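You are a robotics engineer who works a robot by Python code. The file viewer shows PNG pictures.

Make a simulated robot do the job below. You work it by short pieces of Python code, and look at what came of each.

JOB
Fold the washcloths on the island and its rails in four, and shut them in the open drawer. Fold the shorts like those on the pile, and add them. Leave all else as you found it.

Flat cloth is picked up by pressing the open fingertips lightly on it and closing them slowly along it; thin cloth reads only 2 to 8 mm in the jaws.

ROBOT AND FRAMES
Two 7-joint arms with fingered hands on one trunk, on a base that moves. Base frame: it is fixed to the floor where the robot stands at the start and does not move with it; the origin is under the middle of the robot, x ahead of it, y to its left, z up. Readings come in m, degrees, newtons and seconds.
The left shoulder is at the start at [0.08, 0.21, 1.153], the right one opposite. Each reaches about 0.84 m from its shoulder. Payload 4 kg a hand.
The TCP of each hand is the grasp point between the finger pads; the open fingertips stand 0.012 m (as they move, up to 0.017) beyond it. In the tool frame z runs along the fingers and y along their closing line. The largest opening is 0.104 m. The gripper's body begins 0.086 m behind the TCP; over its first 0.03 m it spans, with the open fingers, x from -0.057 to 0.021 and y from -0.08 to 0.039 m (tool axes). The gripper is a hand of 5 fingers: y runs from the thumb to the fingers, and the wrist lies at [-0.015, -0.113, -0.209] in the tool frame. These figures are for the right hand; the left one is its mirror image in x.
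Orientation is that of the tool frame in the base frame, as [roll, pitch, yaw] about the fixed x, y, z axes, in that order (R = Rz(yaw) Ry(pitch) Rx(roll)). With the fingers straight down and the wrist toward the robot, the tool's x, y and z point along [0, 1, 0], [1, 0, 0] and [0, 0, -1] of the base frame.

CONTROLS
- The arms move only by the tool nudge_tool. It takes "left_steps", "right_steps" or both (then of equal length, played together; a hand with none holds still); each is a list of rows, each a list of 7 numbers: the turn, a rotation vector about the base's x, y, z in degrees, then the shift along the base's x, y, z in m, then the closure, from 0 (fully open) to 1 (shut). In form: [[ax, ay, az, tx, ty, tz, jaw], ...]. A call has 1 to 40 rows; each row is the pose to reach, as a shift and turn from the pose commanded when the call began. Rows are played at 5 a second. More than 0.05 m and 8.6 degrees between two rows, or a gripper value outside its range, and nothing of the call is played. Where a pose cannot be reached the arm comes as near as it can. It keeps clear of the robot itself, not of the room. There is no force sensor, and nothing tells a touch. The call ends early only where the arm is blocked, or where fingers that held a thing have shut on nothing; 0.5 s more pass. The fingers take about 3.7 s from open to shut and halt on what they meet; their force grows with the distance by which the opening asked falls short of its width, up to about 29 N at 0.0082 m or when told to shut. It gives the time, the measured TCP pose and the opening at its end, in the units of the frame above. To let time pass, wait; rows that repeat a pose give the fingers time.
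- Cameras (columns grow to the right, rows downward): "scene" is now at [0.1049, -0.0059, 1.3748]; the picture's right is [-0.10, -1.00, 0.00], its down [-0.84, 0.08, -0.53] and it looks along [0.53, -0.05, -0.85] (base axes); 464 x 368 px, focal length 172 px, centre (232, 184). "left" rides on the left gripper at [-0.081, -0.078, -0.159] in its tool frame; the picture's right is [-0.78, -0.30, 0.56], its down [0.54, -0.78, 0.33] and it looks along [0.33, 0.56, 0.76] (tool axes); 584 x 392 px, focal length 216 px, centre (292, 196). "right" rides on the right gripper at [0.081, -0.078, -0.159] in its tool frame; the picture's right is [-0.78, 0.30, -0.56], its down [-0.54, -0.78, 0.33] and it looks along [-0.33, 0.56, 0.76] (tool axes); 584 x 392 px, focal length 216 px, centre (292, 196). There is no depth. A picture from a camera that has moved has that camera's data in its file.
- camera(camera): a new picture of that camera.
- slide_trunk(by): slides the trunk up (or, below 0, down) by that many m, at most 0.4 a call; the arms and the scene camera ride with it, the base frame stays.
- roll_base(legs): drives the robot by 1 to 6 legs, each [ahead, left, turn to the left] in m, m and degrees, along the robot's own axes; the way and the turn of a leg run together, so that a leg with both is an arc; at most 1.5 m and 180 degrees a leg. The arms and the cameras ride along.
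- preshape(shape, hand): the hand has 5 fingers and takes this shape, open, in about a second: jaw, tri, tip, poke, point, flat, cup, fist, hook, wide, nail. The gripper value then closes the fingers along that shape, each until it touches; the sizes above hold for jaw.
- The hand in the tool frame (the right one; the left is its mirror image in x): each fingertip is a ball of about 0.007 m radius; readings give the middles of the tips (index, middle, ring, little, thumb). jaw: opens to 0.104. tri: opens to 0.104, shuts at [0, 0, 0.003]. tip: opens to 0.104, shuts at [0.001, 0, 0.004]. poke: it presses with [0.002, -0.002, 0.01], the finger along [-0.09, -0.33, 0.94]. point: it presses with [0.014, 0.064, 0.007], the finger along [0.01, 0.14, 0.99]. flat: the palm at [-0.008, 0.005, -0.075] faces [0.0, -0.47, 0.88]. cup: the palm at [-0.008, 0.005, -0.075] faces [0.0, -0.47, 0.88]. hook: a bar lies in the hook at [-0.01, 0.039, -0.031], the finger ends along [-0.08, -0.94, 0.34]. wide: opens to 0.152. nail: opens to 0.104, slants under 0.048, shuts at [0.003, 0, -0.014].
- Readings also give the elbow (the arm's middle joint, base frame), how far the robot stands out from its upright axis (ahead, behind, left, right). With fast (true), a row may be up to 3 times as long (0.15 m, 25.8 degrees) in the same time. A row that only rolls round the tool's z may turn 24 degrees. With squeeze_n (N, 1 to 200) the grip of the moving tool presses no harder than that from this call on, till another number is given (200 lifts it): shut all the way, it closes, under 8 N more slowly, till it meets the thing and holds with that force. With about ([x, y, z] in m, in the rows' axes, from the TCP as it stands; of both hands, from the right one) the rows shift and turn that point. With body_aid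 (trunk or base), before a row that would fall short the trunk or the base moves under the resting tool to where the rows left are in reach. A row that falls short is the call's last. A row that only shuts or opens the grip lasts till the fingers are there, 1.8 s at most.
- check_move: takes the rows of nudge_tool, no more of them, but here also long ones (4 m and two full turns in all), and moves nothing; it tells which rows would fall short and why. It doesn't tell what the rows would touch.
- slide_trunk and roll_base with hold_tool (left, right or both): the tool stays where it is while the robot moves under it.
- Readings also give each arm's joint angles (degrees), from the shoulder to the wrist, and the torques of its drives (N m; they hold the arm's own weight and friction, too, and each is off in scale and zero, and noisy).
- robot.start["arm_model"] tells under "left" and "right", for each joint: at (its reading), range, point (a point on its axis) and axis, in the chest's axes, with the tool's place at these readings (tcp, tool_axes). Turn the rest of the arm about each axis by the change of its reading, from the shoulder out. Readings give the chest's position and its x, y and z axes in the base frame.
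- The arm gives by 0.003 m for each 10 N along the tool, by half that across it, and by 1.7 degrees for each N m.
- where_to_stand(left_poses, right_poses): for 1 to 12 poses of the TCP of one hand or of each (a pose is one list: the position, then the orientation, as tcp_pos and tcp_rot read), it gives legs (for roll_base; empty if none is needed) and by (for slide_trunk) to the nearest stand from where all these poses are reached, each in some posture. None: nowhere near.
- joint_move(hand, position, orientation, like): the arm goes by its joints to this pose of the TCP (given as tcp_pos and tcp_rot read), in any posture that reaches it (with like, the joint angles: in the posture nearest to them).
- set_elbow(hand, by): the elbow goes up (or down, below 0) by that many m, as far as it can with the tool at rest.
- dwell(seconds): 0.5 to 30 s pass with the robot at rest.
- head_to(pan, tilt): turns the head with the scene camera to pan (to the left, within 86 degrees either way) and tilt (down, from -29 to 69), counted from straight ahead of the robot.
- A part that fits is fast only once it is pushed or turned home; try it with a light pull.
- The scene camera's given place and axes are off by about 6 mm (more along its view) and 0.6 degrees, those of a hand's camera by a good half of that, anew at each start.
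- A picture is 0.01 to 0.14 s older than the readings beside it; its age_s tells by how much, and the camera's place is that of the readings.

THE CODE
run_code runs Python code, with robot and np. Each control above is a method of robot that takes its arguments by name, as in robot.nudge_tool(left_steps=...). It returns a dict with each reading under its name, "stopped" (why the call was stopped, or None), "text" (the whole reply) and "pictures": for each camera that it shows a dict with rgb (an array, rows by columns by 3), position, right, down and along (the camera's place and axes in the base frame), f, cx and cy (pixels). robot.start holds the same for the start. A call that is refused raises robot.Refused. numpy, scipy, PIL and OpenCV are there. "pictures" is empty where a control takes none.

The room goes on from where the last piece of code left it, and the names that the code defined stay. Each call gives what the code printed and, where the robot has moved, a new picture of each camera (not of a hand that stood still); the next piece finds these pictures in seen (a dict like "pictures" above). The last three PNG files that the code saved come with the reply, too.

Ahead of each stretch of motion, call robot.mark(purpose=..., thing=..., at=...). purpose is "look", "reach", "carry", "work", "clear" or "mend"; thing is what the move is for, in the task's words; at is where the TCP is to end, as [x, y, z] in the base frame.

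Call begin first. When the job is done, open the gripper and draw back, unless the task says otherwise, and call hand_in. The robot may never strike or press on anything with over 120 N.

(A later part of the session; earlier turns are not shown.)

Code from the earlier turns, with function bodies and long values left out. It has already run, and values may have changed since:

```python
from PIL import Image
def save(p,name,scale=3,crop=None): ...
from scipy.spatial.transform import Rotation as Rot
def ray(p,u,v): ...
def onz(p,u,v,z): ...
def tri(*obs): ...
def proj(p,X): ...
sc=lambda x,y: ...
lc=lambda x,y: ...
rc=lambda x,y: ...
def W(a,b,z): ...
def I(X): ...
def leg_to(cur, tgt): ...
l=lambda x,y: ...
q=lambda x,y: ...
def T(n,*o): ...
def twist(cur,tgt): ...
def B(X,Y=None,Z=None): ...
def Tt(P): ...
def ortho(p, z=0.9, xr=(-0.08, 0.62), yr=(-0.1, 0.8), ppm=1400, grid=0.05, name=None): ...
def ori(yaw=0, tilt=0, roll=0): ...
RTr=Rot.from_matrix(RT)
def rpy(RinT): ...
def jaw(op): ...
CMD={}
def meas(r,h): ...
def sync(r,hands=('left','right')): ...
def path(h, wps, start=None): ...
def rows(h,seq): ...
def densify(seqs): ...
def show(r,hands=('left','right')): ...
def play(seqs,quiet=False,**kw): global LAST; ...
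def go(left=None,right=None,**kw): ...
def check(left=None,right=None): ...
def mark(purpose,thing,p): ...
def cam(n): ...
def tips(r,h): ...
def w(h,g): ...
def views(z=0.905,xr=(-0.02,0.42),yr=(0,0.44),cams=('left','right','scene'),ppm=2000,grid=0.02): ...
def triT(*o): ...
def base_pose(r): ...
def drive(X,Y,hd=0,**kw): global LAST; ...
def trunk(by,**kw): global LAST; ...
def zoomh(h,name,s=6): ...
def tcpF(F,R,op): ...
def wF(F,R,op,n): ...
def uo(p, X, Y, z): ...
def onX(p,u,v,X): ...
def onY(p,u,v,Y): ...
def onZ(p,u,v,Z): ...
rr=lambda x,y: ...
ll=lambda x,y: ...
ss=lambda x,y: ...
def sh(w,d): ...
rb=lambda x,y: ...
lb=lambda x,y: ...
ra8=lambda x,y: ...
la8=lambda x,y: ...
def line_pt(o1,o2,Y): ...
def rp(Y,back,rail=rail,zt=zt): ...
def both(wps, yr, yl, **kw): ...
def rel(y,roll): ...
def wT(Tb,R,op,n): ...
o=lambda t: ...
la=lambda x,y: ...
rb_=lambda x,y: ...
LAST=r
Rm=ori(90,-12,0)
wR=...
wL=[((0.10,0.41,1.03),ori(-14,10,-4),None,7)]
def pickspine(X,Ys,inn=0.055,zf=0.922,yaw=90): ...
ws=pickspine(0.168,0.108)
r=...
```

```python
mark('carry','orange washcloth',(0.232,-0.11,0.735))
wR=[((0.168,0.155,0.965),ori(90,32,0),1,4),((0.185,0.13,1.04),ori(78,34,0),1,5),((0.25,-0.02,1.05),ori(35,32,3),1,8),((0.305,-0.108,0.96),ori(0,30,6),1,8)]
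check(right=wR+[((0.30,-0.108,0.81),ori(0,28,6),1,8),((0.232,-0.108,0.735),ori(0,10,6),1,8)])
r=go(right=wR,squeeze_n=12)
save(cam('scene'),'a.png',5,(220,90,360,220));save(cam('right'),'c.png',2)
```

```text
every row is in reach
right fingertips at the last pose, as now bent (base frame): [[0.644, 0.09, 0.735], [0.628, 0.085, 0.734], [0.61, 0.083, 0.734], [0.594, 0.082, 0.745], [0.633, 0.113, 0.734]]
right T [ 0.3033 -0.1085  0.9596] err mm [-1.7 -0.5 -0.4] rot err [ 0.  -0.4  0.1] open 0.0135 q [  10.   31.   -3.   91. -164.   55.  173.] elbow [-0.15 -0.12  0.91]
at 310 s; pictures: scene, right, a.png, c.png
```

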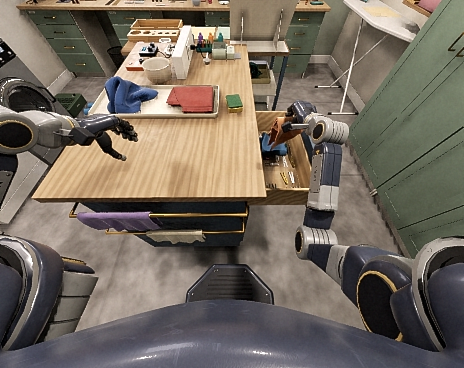

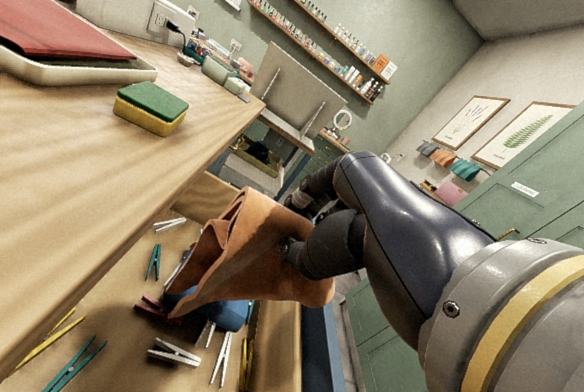

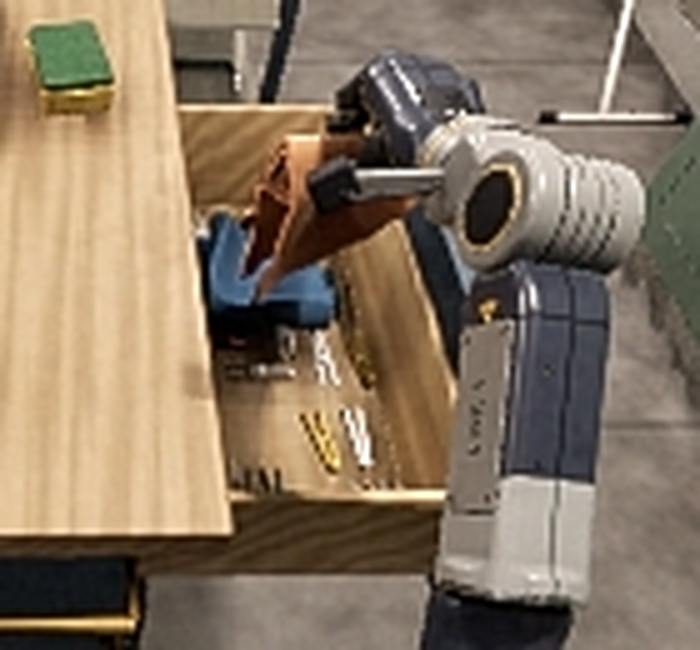

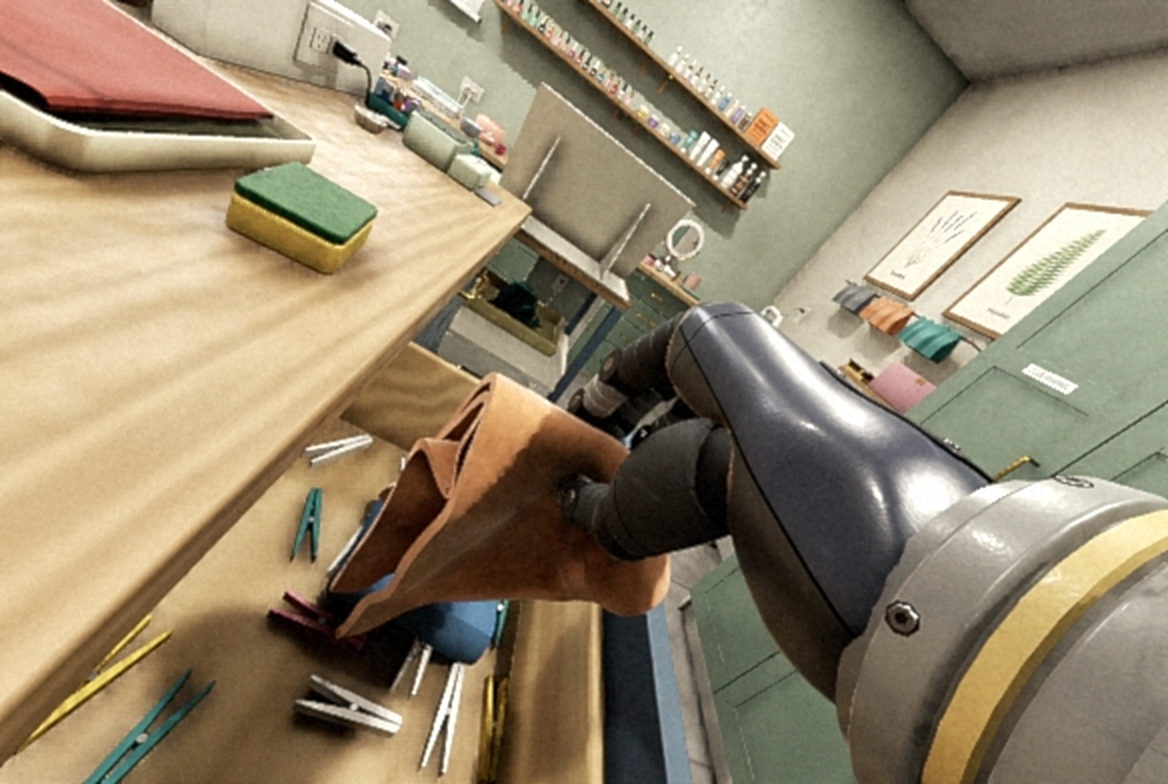

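```python
R_=cam('right');S=cam('scene');L=cam('left')
print(triT((R_,169,318),(S,272,150)), triT((R_,165,296),(S,268.5,145)),triT((R_,247,187),(S,277,117.5)))
am=robot.start['arm_model']['right']
print(am.keys() if hasattr(am,'keys') else am)
print([ (j['range']) for j in am['joints']] if 'joints' in am else am)
save(R_,'a.png',5,(140,170,350,340)); save(L,'b.png',4,(380,0,584,150))
```

```text
(array([ 0.269, -0.057,  0.84 ]), [0.0012, 0.0012]) (array([ 0.276, -0.042,  0.86 ]), [0.002, 0.002]) (array([ 0.301, -0.053,  0.981]), [0.0004, 0.0004])
dict_keys(['at', 'range', 'point', 'axis', 'slides', 'tcp', 'tool_axes'])
{'at': [-54.34, 56.15, 73.25, 123.91, -36.38, -97.65, -47.57], 'range': [[-107.0, 107.0], [-66.0, 124.0], [-147.0, 147.0], [2.0, 147.0], [-164.0, 164.0], [-115.0, 115.0], [-172.0, 172.0]], 'point': [[0.0773, -0.2111, 0.0701], [0.0774, -0.2111, 0.0001], [0.1211, -0.1503, -0.0499], [0.2056, 0.0001, -0.1713], [0.2312, -0.0766, -0.1159], [0.3235, -0.226, -0.0119], [0.3658, -0.2259, -0.0676]], 'axis': [[0.0022, 0.0009, -1.0], [0.8124, -0.583, 0.0013], [0.4855, 0.6753, -0.5553], [-0.075, -0.6006, -0.796], [0.4521, -0.732, 0.5098], [-0.5876, -0.6743, -0.4472], [0.605, 0.0009, -0.7962]], 'slides': [False, False, False, False, False, False, False], 'tcp': [0.4378, -0.2107, -0.2206], 'tool_axes': [[-0.0001, 1.0, 0.001], [1.0, 0.0001, 0.004], [0.004, 0.001, -1.0]]}
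at 310 s; pictures: a.png, b.png
```

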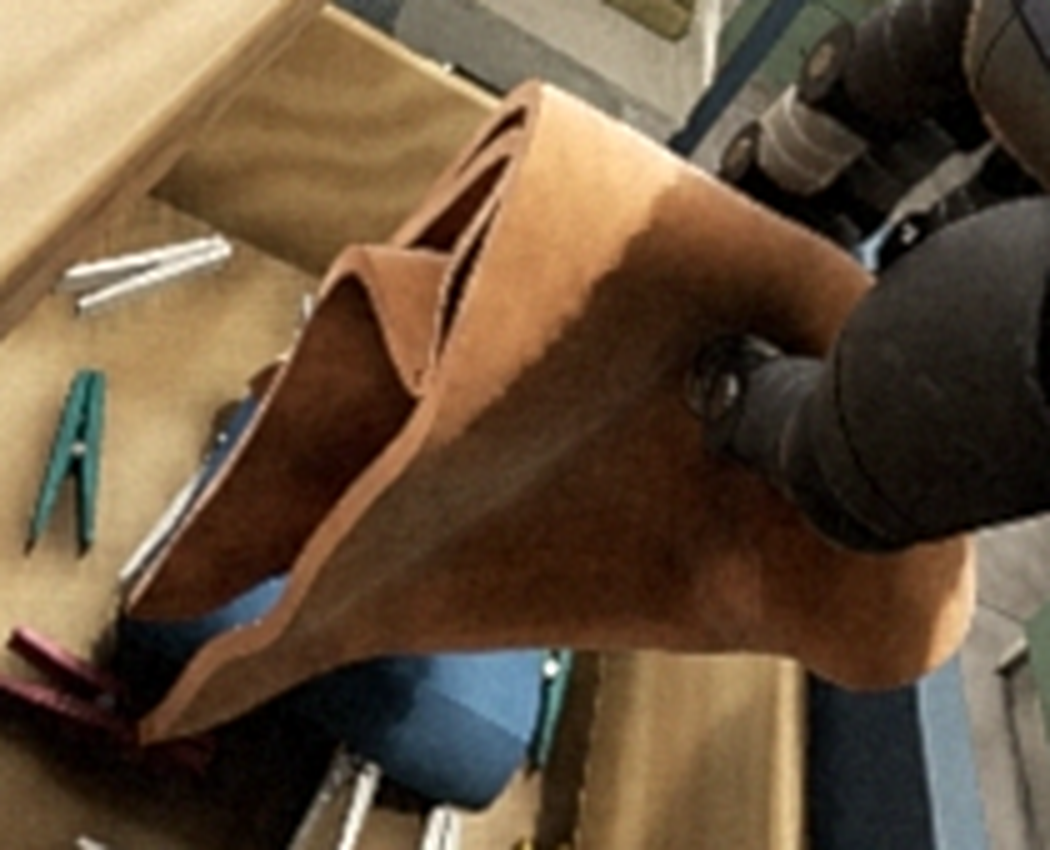

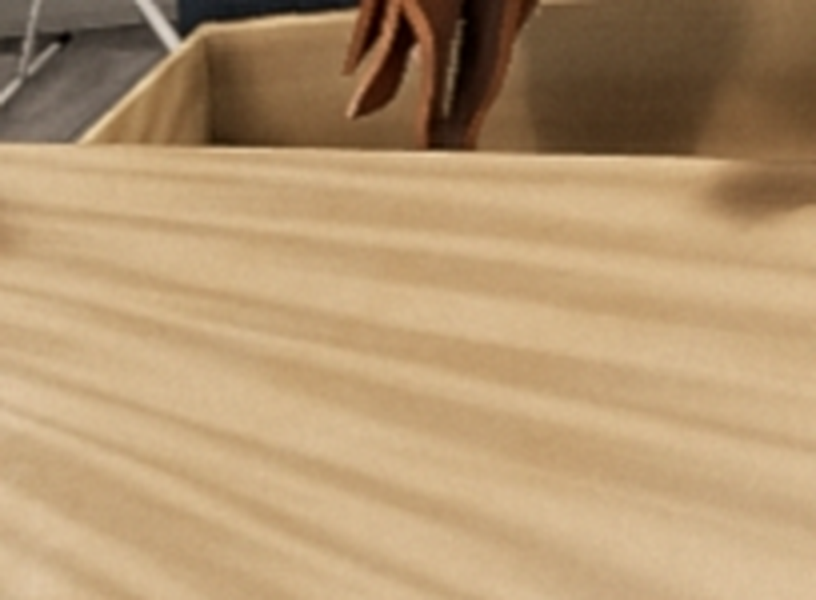

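```python
print([k for k in LAST.keys()])
print(LAST['chest position'], [LAST[k] for k in LAST if 'chest' in k])
print(onY(L,380+348/4,72/4,-0.05),onY(L,380+350/4,115/4,-0.05))
```

```text
['stopped', 'text', 'time', 'left_tcp_pos', 'left_tcp_rot', 'left_opening', 'left_shape', 'left_fingertips', 'left_joint angles', 'left_joint torques', 'left_elbow', 'right_tcp_pos', 'right_tcp_rot', 'right_opening', 'right_shape', 'right_fingertips', 'right_joint angles', 'right_joint torques', 'right_elbow', "right joints allow a turn about the tool's z of", 'trunk travel left (down, up)', 'robot x, y, heading', 'stands out', 'chest position', 'chest axes', 'head pan, tilt', 'pictures']
[0.7205, 0.7267, 1.176] [[0.7205, 0.7267, 1.176], [[0.223, -0.9748, -0.0022], [0.9748, 0.223, -0.0003], [0.0008, -0.0021, 1.0]]]
[ 0.3311 -0.05    0.8944] [ 0.3301 -0.05    0.8748]
at 310 s; pictures: none, as the robot has not moved
```

```python
from scipy.optimize import least_squares
def fk(h,q,r=None):
    r=r or LAST; a=robot.start['arm_model'][h]
    P=np.array(a['point']);A=np.array(a['axis']);A=A/np.linalg.norm(A,axis=1)[:,None]
    Rm=np.eye(3);t=np.zeros(3);pts=[]
    for i in range(7):
        pts.append(Rm@P[i]+t)
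        Ri=Rot.from_rotvec(A[i]*np.radians(q[i]-a['at'][i])).as_matrix()
        t=t+Rm@(P[i]-Ri@P[i]);Rm=Rm@Ri
    tcp=Rm@np.array(a['tcp'])+t; ax=Rm@np.array(a['tool_axes']).T
    C=np.array(r['chest axes']).T;c=np.array(r['chest position'])
    return Tt(C@tcp+c),RTr.inv()*Rot.from_matrix(C@ax),np.array([Tt(C@x+c) for x in pts])
def ik(h,p,R,q0,r=None,w=0.0005):
    a=robot.start['arm_model'][h];rg=np.array(a['range']);q0=np.clip(q0,rg[:,0]+.01,rg[:,1]-.01)
    def f(q):
        p1,R1,_=fk(h,q,r); return np.r_[(p1-p)*10,(R1*R.inv()).as_rotvec(),w*(q-q0)*0.1]
    s=least_squares(f,q0,bounds=(rg[:,0],rg[:,1])); return s.x,np.linalg.norm(s.fun[:6])
q=np.array(LAST['right_joint angles']); print(fk('right',q)[0],fk('right',q)[2].round(3))
pathD=[((0.375,-0.108,0.87),ori(0,30,6)),((0.375,-0.108,0.825),ori(0,30,6)),((0.32,-0.108,0.81),ori(0,27,6)),((0.27,-0.108,0.78),ori(0,20,6)),((0.235,-0.108,0.74),ori(0,11,6))]
for p_,R1 in pathD:
    q,e_=ik('right',np.array(p_),R1,q); pts=fk('right',q)[2]; print(q.round(0),round(e_,4),'elbow',pts[3].round(2),'wrist',pts[5].round(2))
```

```text
[ 0.3011 -0.1093  0.9614] [[-0.279 -0.09   1.246]
 [-0.279 -0.09   1.176]
 [-0.234 -0.099  1.099]
 [-0.145 -0.116  0.908]
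 [-0.074 -0.125  0.975]
 [ 0.099 -0.146  1.082]
 [ 0.163 -0.14   1.055]]
[   9.   37.   -4.   63. -160.   34.  166.] 0.0 elbow [-0.12 -0.12  0.92] wrist [ 0.17 -0.14  0.99]
[   9.   35.   -6.   56. -155.   26.  162.] 0.0 elbow [-0.12 -0.12  0.92] wrist [ 0.17 -0.14  0.95]
[  10.   25.   -5.   70. -158.   33.  164.] 0.0 elbow [-0.17 -0.11  0.9 ] wrist [ 0.13 -0.14  0.94]
[  11.   19.   -4.   77. -162.   40.  166.] 0.0 elbow [-0.2  -0.11  0.89] wrist [ 0.09 -0.14  0.94]
[  15.   17.   -9.   76. -164.   47.  170.] 0.0 elbow [-0.21 -0.11  0.88] wrist [ 0.08 -0.14  0.92]
at 310 s; pictures: none, as the robot has not moved
```

```python
Yd=-0.104
wR=[((0.365,Yd,0.88),ori(0,30,6),1,5),((0.368,Yd,0.832),ori(0,30,6),1,4),((0.325,Yd,0.812),ori(0,28,6),1,4),((0.275,Yd,0.782),ori(0,21,6),1,5),((0.238,Yd,0.745),ori(0,13,6),1,5)]
r=go(right=wR,squeeze_n=12)
save(cam('scene'),'a.png',5,(220,90,360,220));save(cam('right'),'c.png',2)
```

```text
right T [ 0.2357 -0.104   0.7449] err mm [-2.3 -0.  -0.1] rot err [-0.  -0.2  0. ] open 0.0125 q [  13.   16.   -6.   78. -164.   45.  169.] elbow [-0.22 -0.11  0.88]
at 315 s; pictures: scene, right, a.png, c.png
```

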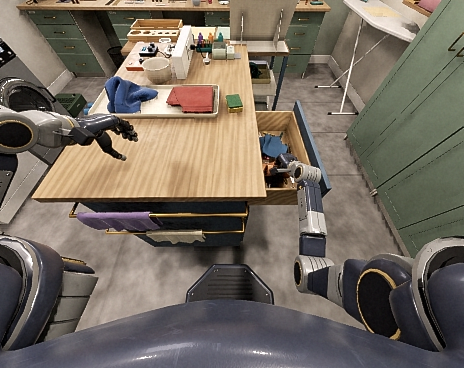

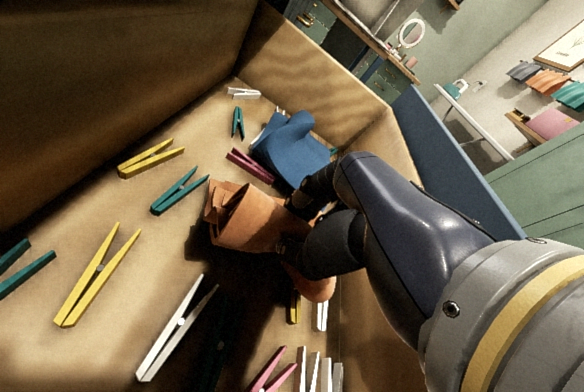

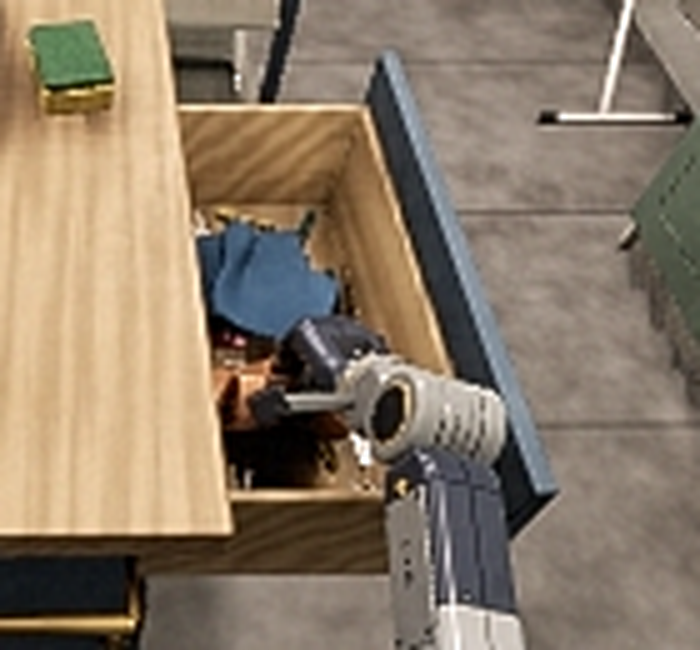

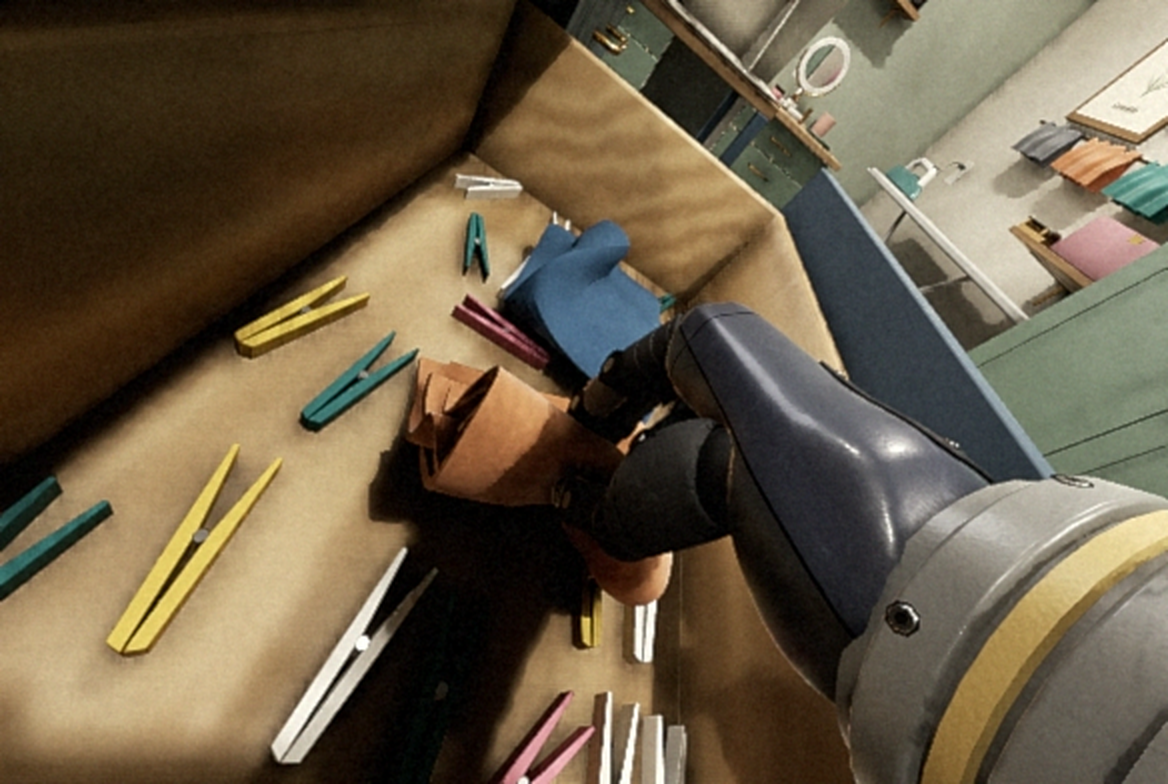

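```python
R_=cam('right')
im=np.asarray(R_['rgb']).astype(float); im=255*(im/255)**0.7
Image.fromarray(im.astype('uint8')).crop((180,90,360,310)).resize((900,1100),Image.LANCZOS).save('a.png')
ortho(R_,0.71,(0.12,0.58),(-0.22,0.06),2200,0.02,'b.png')
ortho(cam('scene'),0.72,(0.12,0.58),(-0.22,0.06),2200,0.02,'c.png')
```

```text
at 315 s; pictures: a.png, b.png, c.png
```

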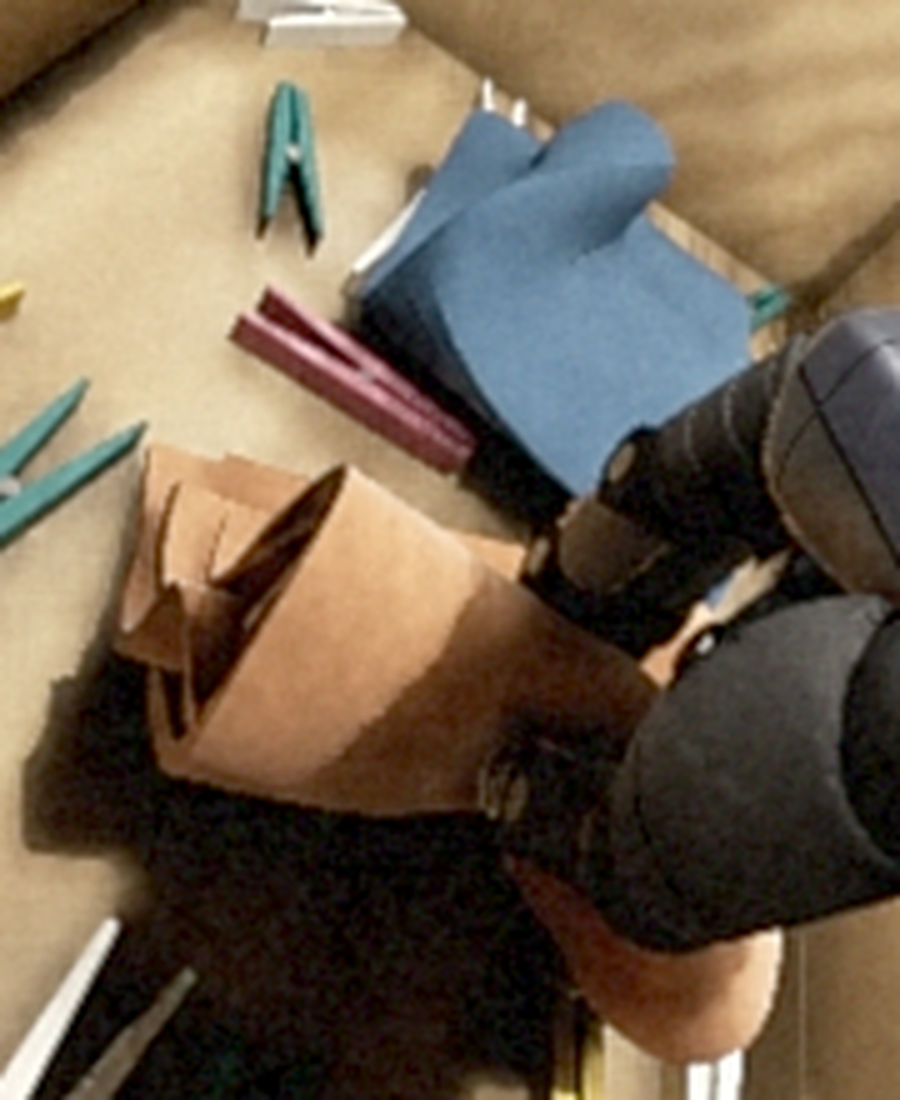

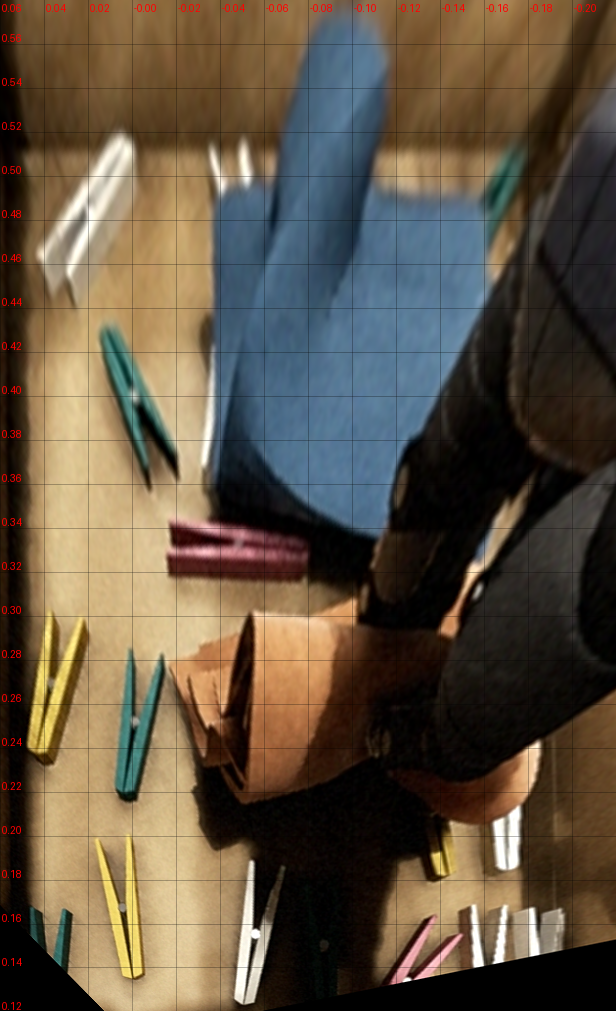

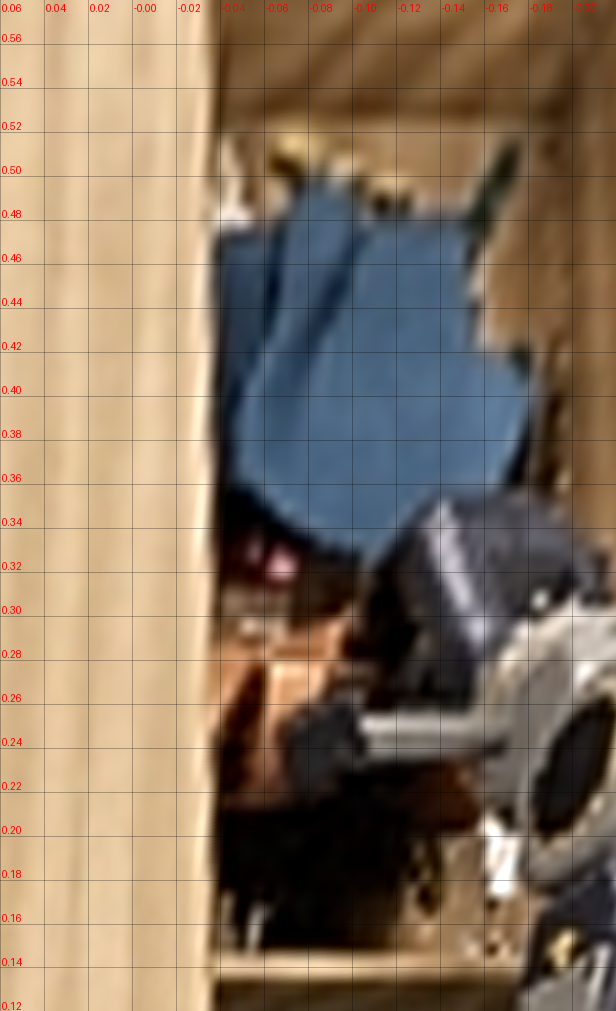

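```python
Rn=ori(0,9,6)
mark('clear','orange washcloth',(0.24,-0.11,0.93))
wR=[((0.215,Yd,0.730),ori(0,10,6),1,4),wF((0.229,Yd,0.731),Rn,0.03,4),wF((0.236,Yd,0.730),ori(0,7,6),0.062,5),wF((0.250,Yd,0.76),ori(0,7,6),0.066,4),((0.245,Yd-0.004,0.90),ori(0,10,6),jaw(0.06),7)]
check(right=wR)
r=go(right=wR,squeeze_n=12)
R_=cam('right')
im=np.asarray(R_['rgb']).astype(float); im=255*(im/255)**0.7
Image.fromarray(im.astype('uint8')).crop((130,90,380,340)).resize((1000,1000),Image.LANCZOS).save('a.png')
ortho(R_,0.71,(0.12,0.58),(-0.22,0.06),2200,0.02,'b.png')
ortho(cam('scene'),0.72,(0.12,0.58),(-0.22,0.06),2200,0.02,'c.png')
```

```text
right hand would fall short: row 5 (row 5: joint 5, 7 at its end (1 is at the shoulder); short by 0.134 m and 3.0 degrees; another posture of the arm reaches the last pose; with body_aid the robot looks for a place from which the rows are in reach)
right fingertips at the last pose, as now bent (base frame): [[0.646, 0.081, 0.9], [0.63, 0.074, 0.898], [0.613, 0.075, 0.898], [0.596, 0.073, 0.909], [0.632, 0.101, 0.896]]
right T [ 0.212  -0.1065  0.7739] err mm [ -33.     1.5 -126.1] rot err [0.3 2.3 1.1] open 0.0638 q [  20.   17.  -14.   86. -164.   58.  172.] elbow [-0.22 -0.12  0.88]
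at 319 s; pictures: scene, right, a.png, b.png, c.png
```

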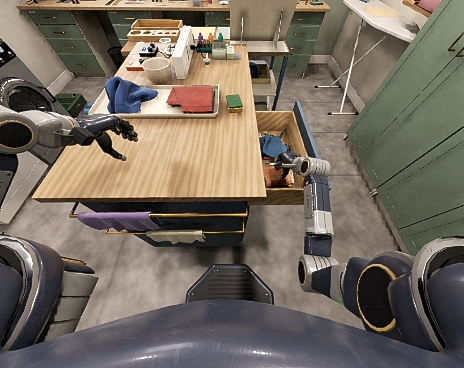

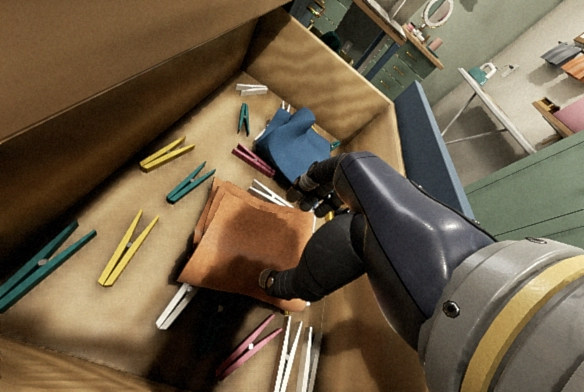

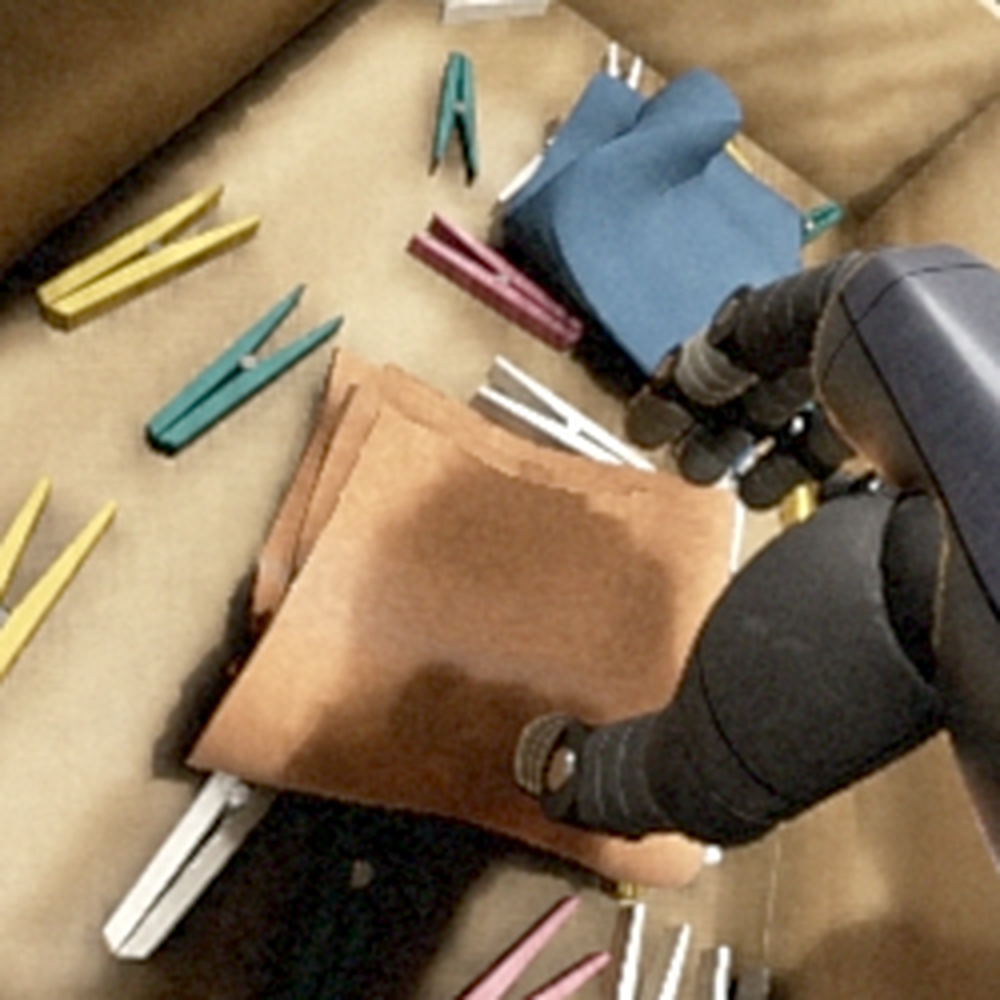

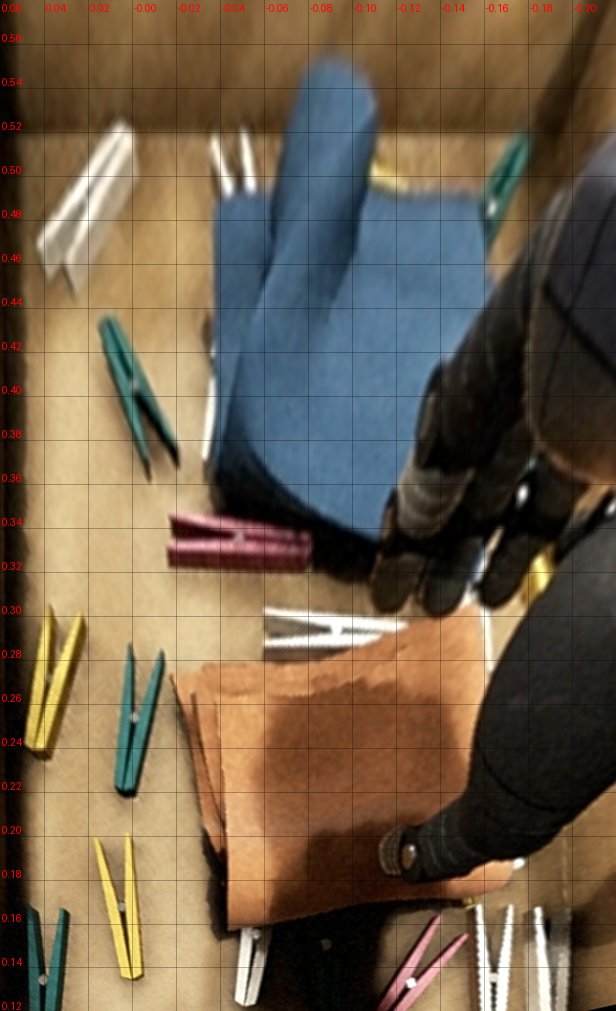

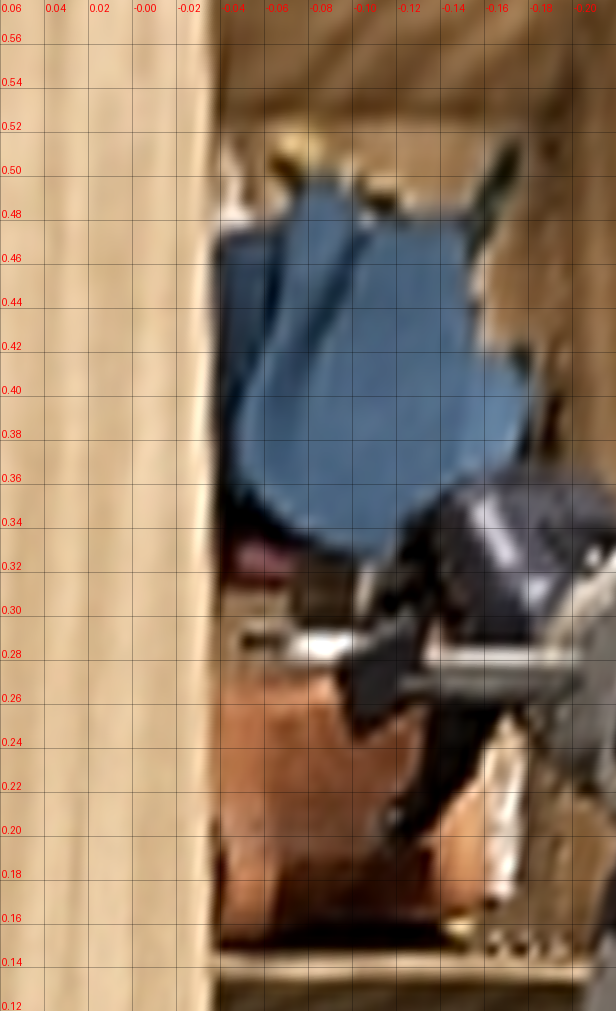

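```python
sync(LAST,('right',))
_play0=play
def play(seqs,quiet=False,**kw):
    r=_play0(seqs,quiet,**kw)
    for h in seqs:
        p_,R1=meas(r,h)
        if np.linalg.norm(p_-CMD[h][0])>0.012 or (R1*CMD[h][1].inv()).magnitude()>np.radians(4):
            print('FELL SHORT',h,r['text'][:300]); sync(r,(h,)); raise RuntimeError('short')
    return r
def chk(left=None,right=None):
    a={}
    n=max(len(x) for x in (left,right) if x)
    for h,w in (('left',left),('right',right)):
        if w:
            p,R,j=CMD[h]; s=[]
            for x in w:
                p=np.array(x[0],float) if x[0] is not None else p; R=x[1] if x[1] is not None else R; s.append((p,R,j))
            s+= [s[-1]]*(n-len(s)); a[h+'_steps']=rows(h,s)
    t=robot.check_move(**a)['text']; ok=t.startswith('every row')
    if not ok: print(t)
    return ok
def cgo(left=None,right=None,**kw):
    if not chk(left,right): raise RuntimeError('not reachable')
    return go(left=left,right=right,**kw)
def gam(p,name,crop,scale,g=0.7):
    im=255*(np.asarray(p['rgb']).astype(float)/255)**g
    im=Image.fromarray(im.astype('uint8')).crop(crop); im.resize((int(im.width*scale),int(im.height*scale)),Image.LANCZOS).save(name)
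mark('mend','blue washcloth',(0.40,-0.12,0.85))
wR=[((0.27,-0.108,0.815),ori(0,20,6),None,5),((0.39,-0.115,0.85),ori(0,22,6),jaw(0.05),6)]
r=cgo(right=wR)
R_=cam('right'); gam(R_,'a.png',(130,120,380,370),4)
```

```text
right T [ 0.3902 -0.115   0.8503] err mm [0.2 0.  0.3] rot err [ 0.4 -0.1 -0.2] open 0.0483 q [  11.   44.   -9.   53. -160.   38.  171.] elbow [-0.09 -0.13  0.95]
at 322 s; pictures: scene, right, a.png
```

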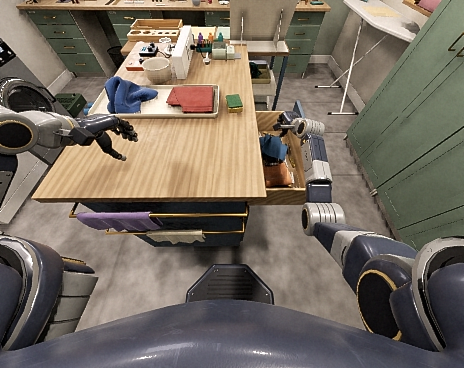

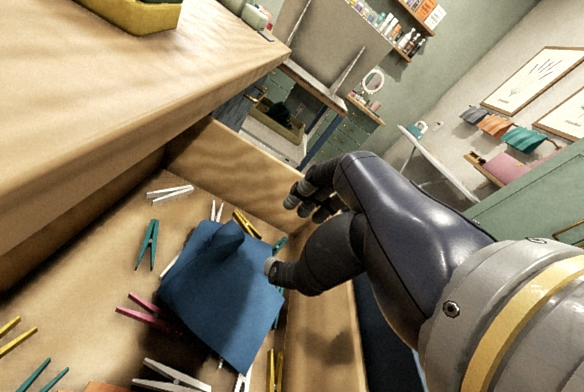

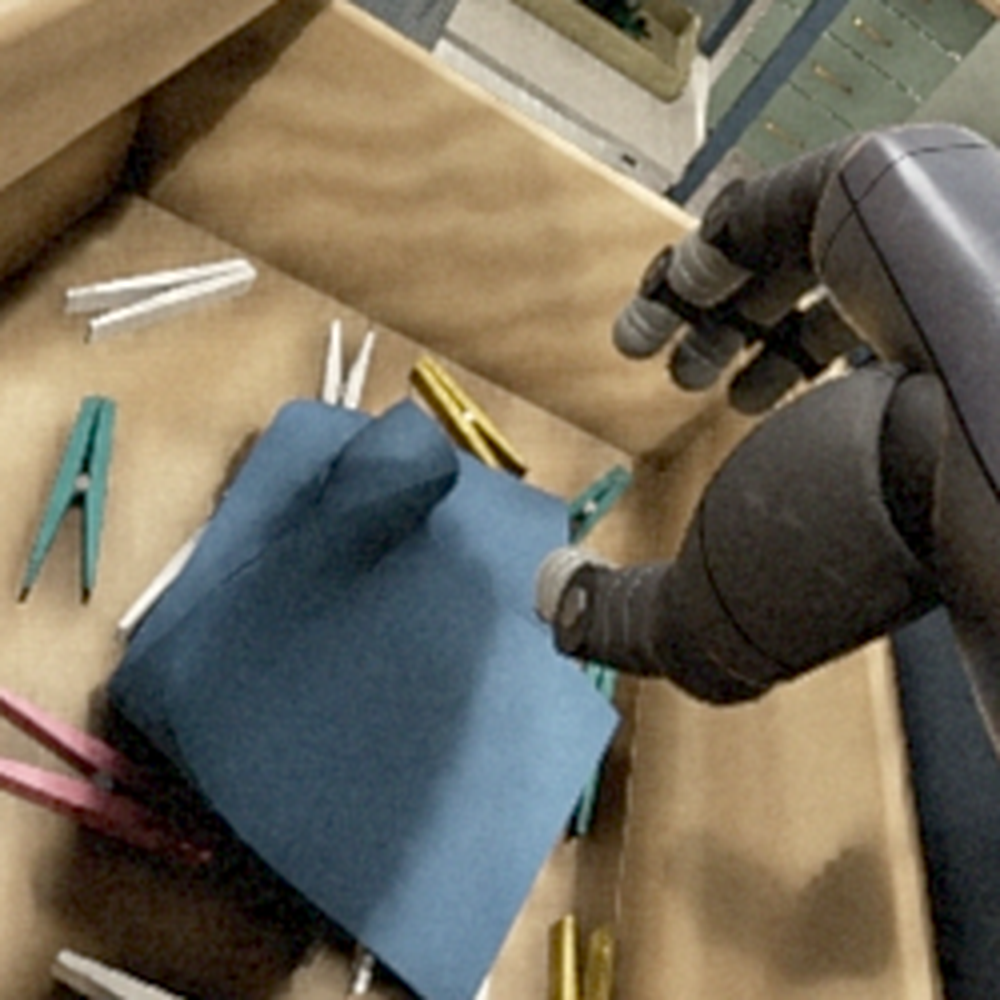

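```python
S=cam('scene'); gam(S,'a.png',(250,120,310,180),14)
ortho(R_,0.735,(0.30,0.56),(-0.22,0.0),3500,0.02,'b.png')
ortho(S,0.735,(0.30,0.56),(-0.22,0.0),3500,0.02,'c.png')
print(Tt(R_['position']),Tt(S['position']))
```

```text
[ 0.2547 -0.0512  0.9747] [-0.2512  0.121   1.3977]
at 322 s; pictures: a.png, b.png, c.png
```

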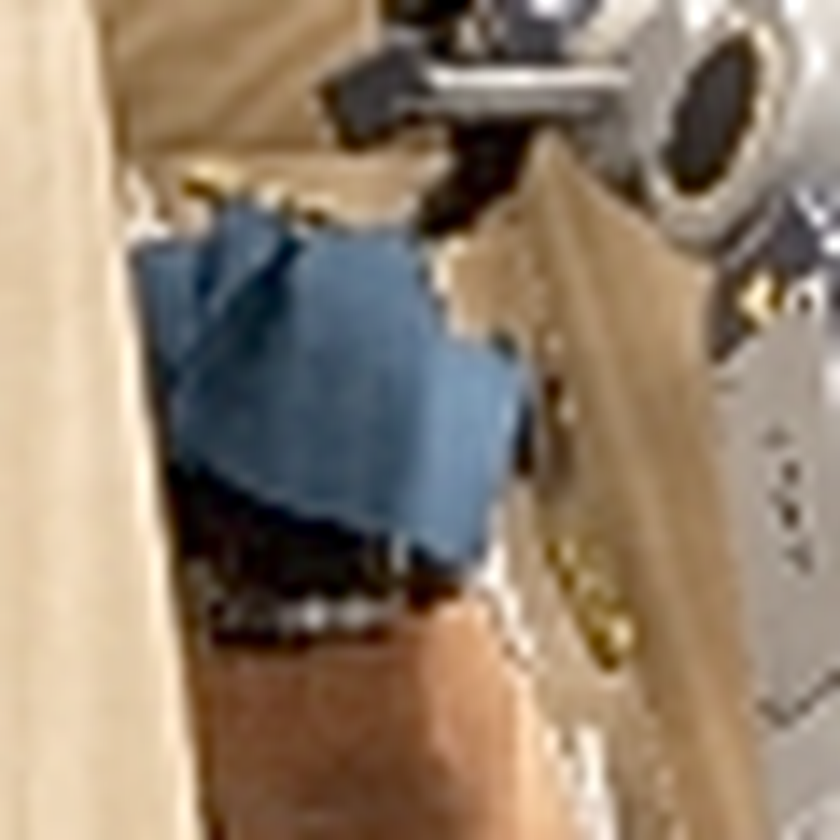

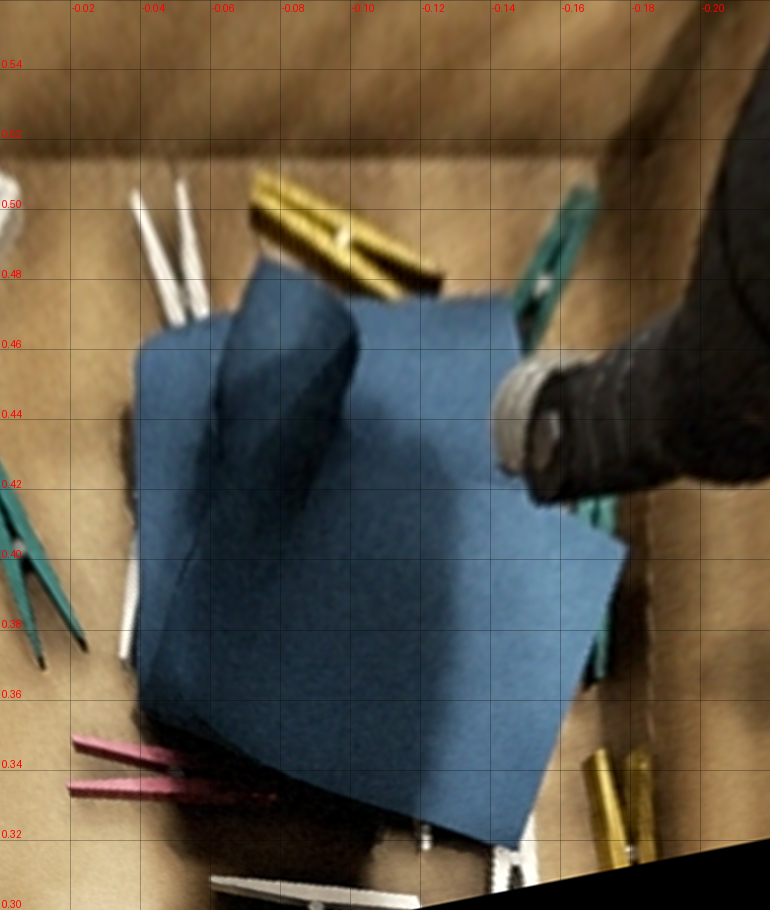

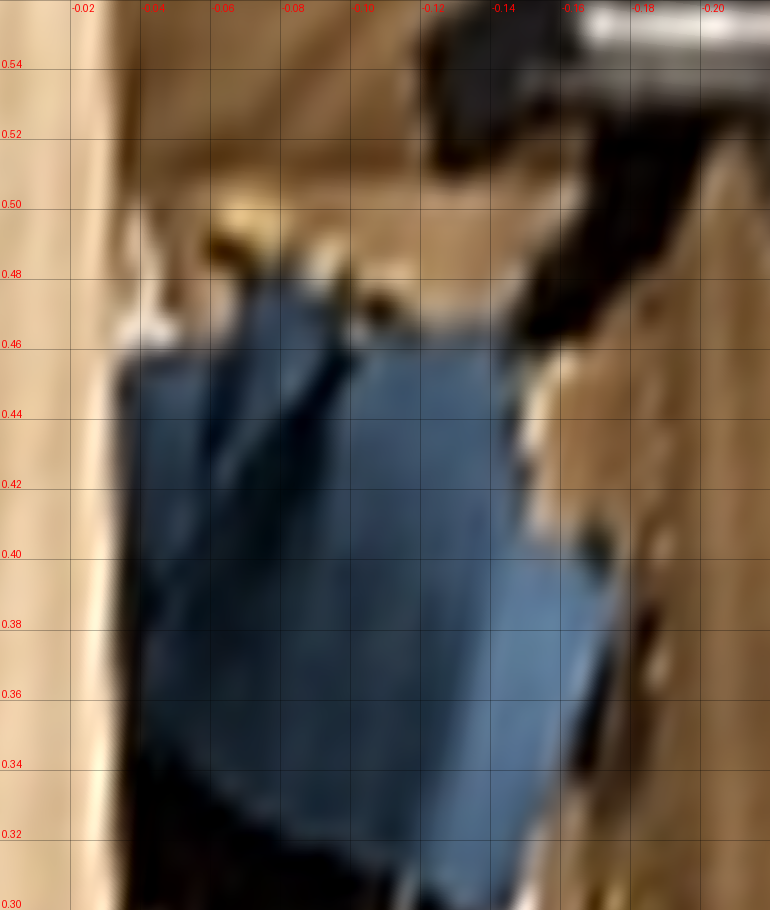

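```python
def pickD(Xs,Y,inn=0.055,zt=0.714,zf=0.724,roll=6,t0=0):
    out=[]
    for op,n in ((0.06,None),(0.04,5),(0.025,4),(0.014,3)):
        t=np.degrees(np.arcsin((zf-zt+0.001)/(op+0.014)))+t0
        out.append(wF((Xs+inn,Y,zf),ori(0,t,roll),op,n))
    return out
ws=pickD(0.330,-0.104,zt=0.713,zf=0.725)
wR=[(ws[0][0]+[0,0,0.035],ori(0,13,6),ws[0][2],6),(ws[0][0],ws[0][1],ws[0][2],4)]
print(chk(right=wR+ws[1:]+[((0.40,-0.104,0.80),ori(0,30,6),1,3),((0.40,-0.10,1.0),ori(0,35,6),1,3)]))
print(LAST['stands out'])
```

```text
True
[0.8, 0.27, 0.56, 0.31]
at 322 s; pictures: scene
```

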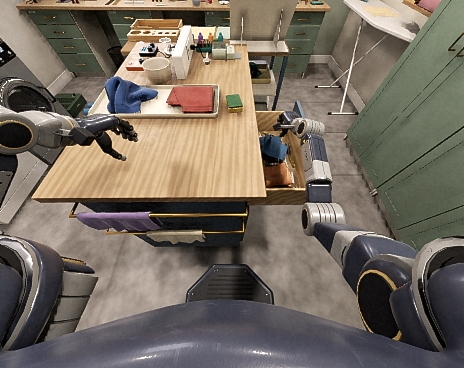

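```python
mark('mend','blue washcloth',ws[-1][0])
r=go(right=wR,squeeze_n=12)
print(tips(r,'right').round(4))
gam(cam('right'),'a.png',(170,120,380,340),4.5,0.55)
```

```text
right T [ 0.3483 -0.1045  0.7225] err mm [ 0.5 -0.1  0.1] rot err [ 0.2  0.1 -0.4] open 0.0595 q [   9.   41.   -9.   40. -160.   34.  170.] elbow [-0.1  -0.12  0.94]
[[ 0.3851 -0.099   0.7253]
 [ 0.3856 -0.1151  0.7238]
 [ 0.3862 -0.1331  0.7259]
 [ 0.3856 -0.149   0.7367]
 [ 0.3115 -0.1046  0.7127]]
at 324 s; pictures: scene, right, a.png
```

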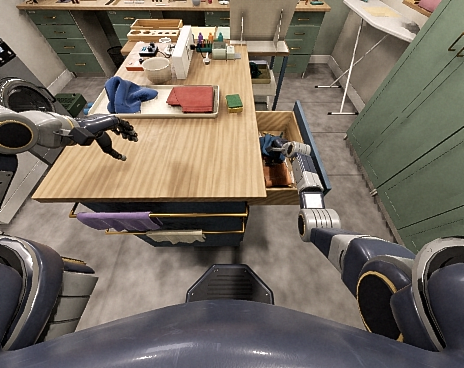

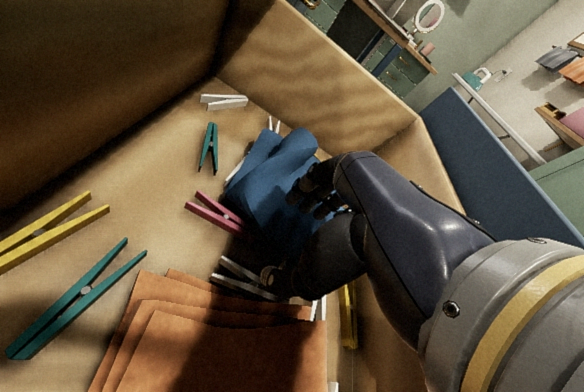

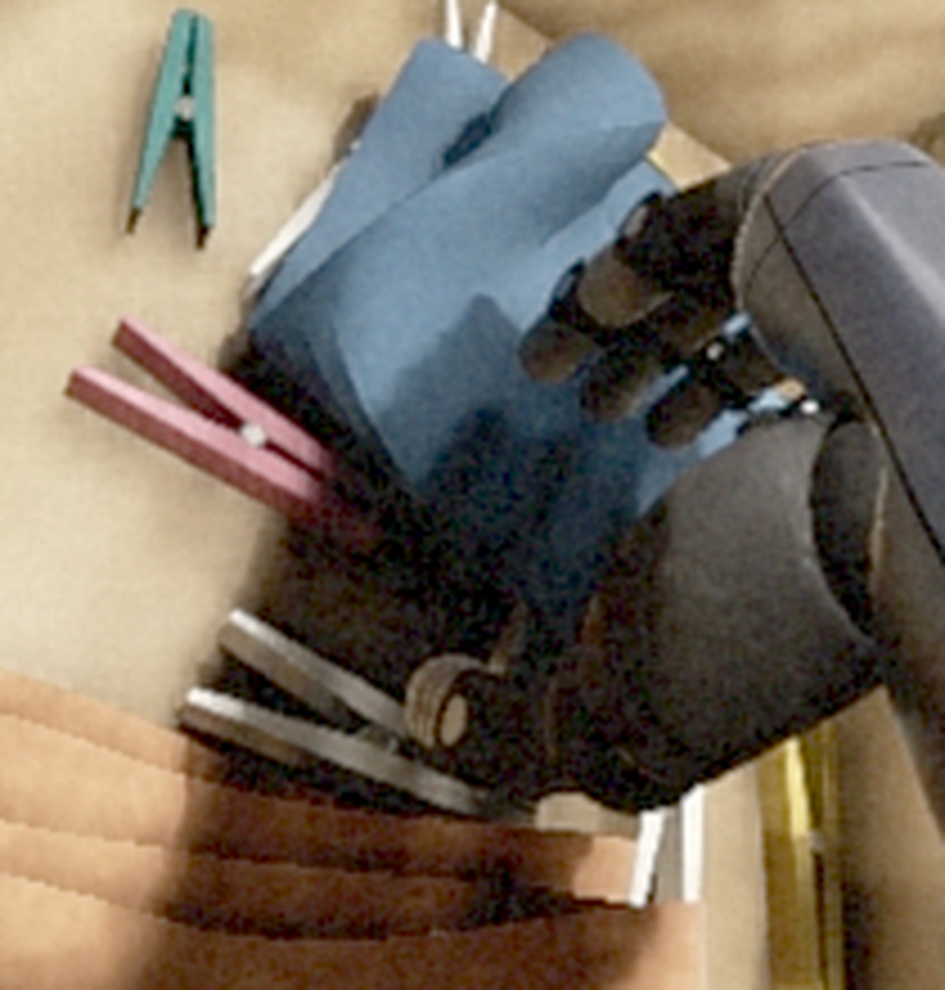

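```python
R2=cam('right')
print('pink tip',triT(uo(R_,0.3495,-0.021,0.735),(R2,170+124/4.5,120+322/4.5)))
print('white tip',triT(uo(R_,0.309,-0.060,0.735),(R2,170+235/4.5,120+615/4.5)))
print('blue left spine corner',triT(uo(R_,0.357,-0.039,0.735),(R2,170+250/4.5,120+325/4.5)))
print('blue far left corner',triT(uo(R_,0.461,-0.040,0.735),(R2,170+420/4.5,120+42/4.5)))
print('hump foot',triT(uo(R_,0.425,-0.089,0.735),(R2,170+545/4.5,120+240/4.5)))
```

```text
pink tip (array([ 0.37 , -0.015,  0.684]), [0.0002, 0.0002])
white tip (array([ 0.319, -0.062,  0.691]), [0.0005, 0.0005])
blue left spine corner (array([ 0.371, -0.038,  0.703]), [0.0003, 0.0003])
blue far left corner (array([ 0.485, -0.038,  0.707]), [0.0004, 0.0004])
hump foot (array([ 0.452, -0.095,  0.697]), [0.0003, 0.0003])
at 324 s; pictures: none, as the robot has not moved
```

```python
ws=pickD(0.343,-0.104,zt=0.701,zf=0.709,t0=2)
r=cgo(right=[(ws[0][0],ws[0][1],ws[0][2],3)]+ws[1:]+[(ws[-1][0]+[0,0,0.002],ws[-1][1],1,2),(None,None,1,1),((0.41,-0.104,0.775),ori(0,28,6),1,5)],squeeze_n=12)
gam(cam('right'),'a.png',(130,120,380,370),4,0.55)
```

```text
right T [ 0.4106 -0.1041  0.775 ] err mm [ 0.6 -0.1  0. ] rot err [ 0.3 -0.3  0. ] open 0.0095 q [   8.   44.   -7.   34. -139.   16.  147.] elbow [-0.09 -0.12  0.95]
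at 330 s; pictures: scene, right, a.png
```

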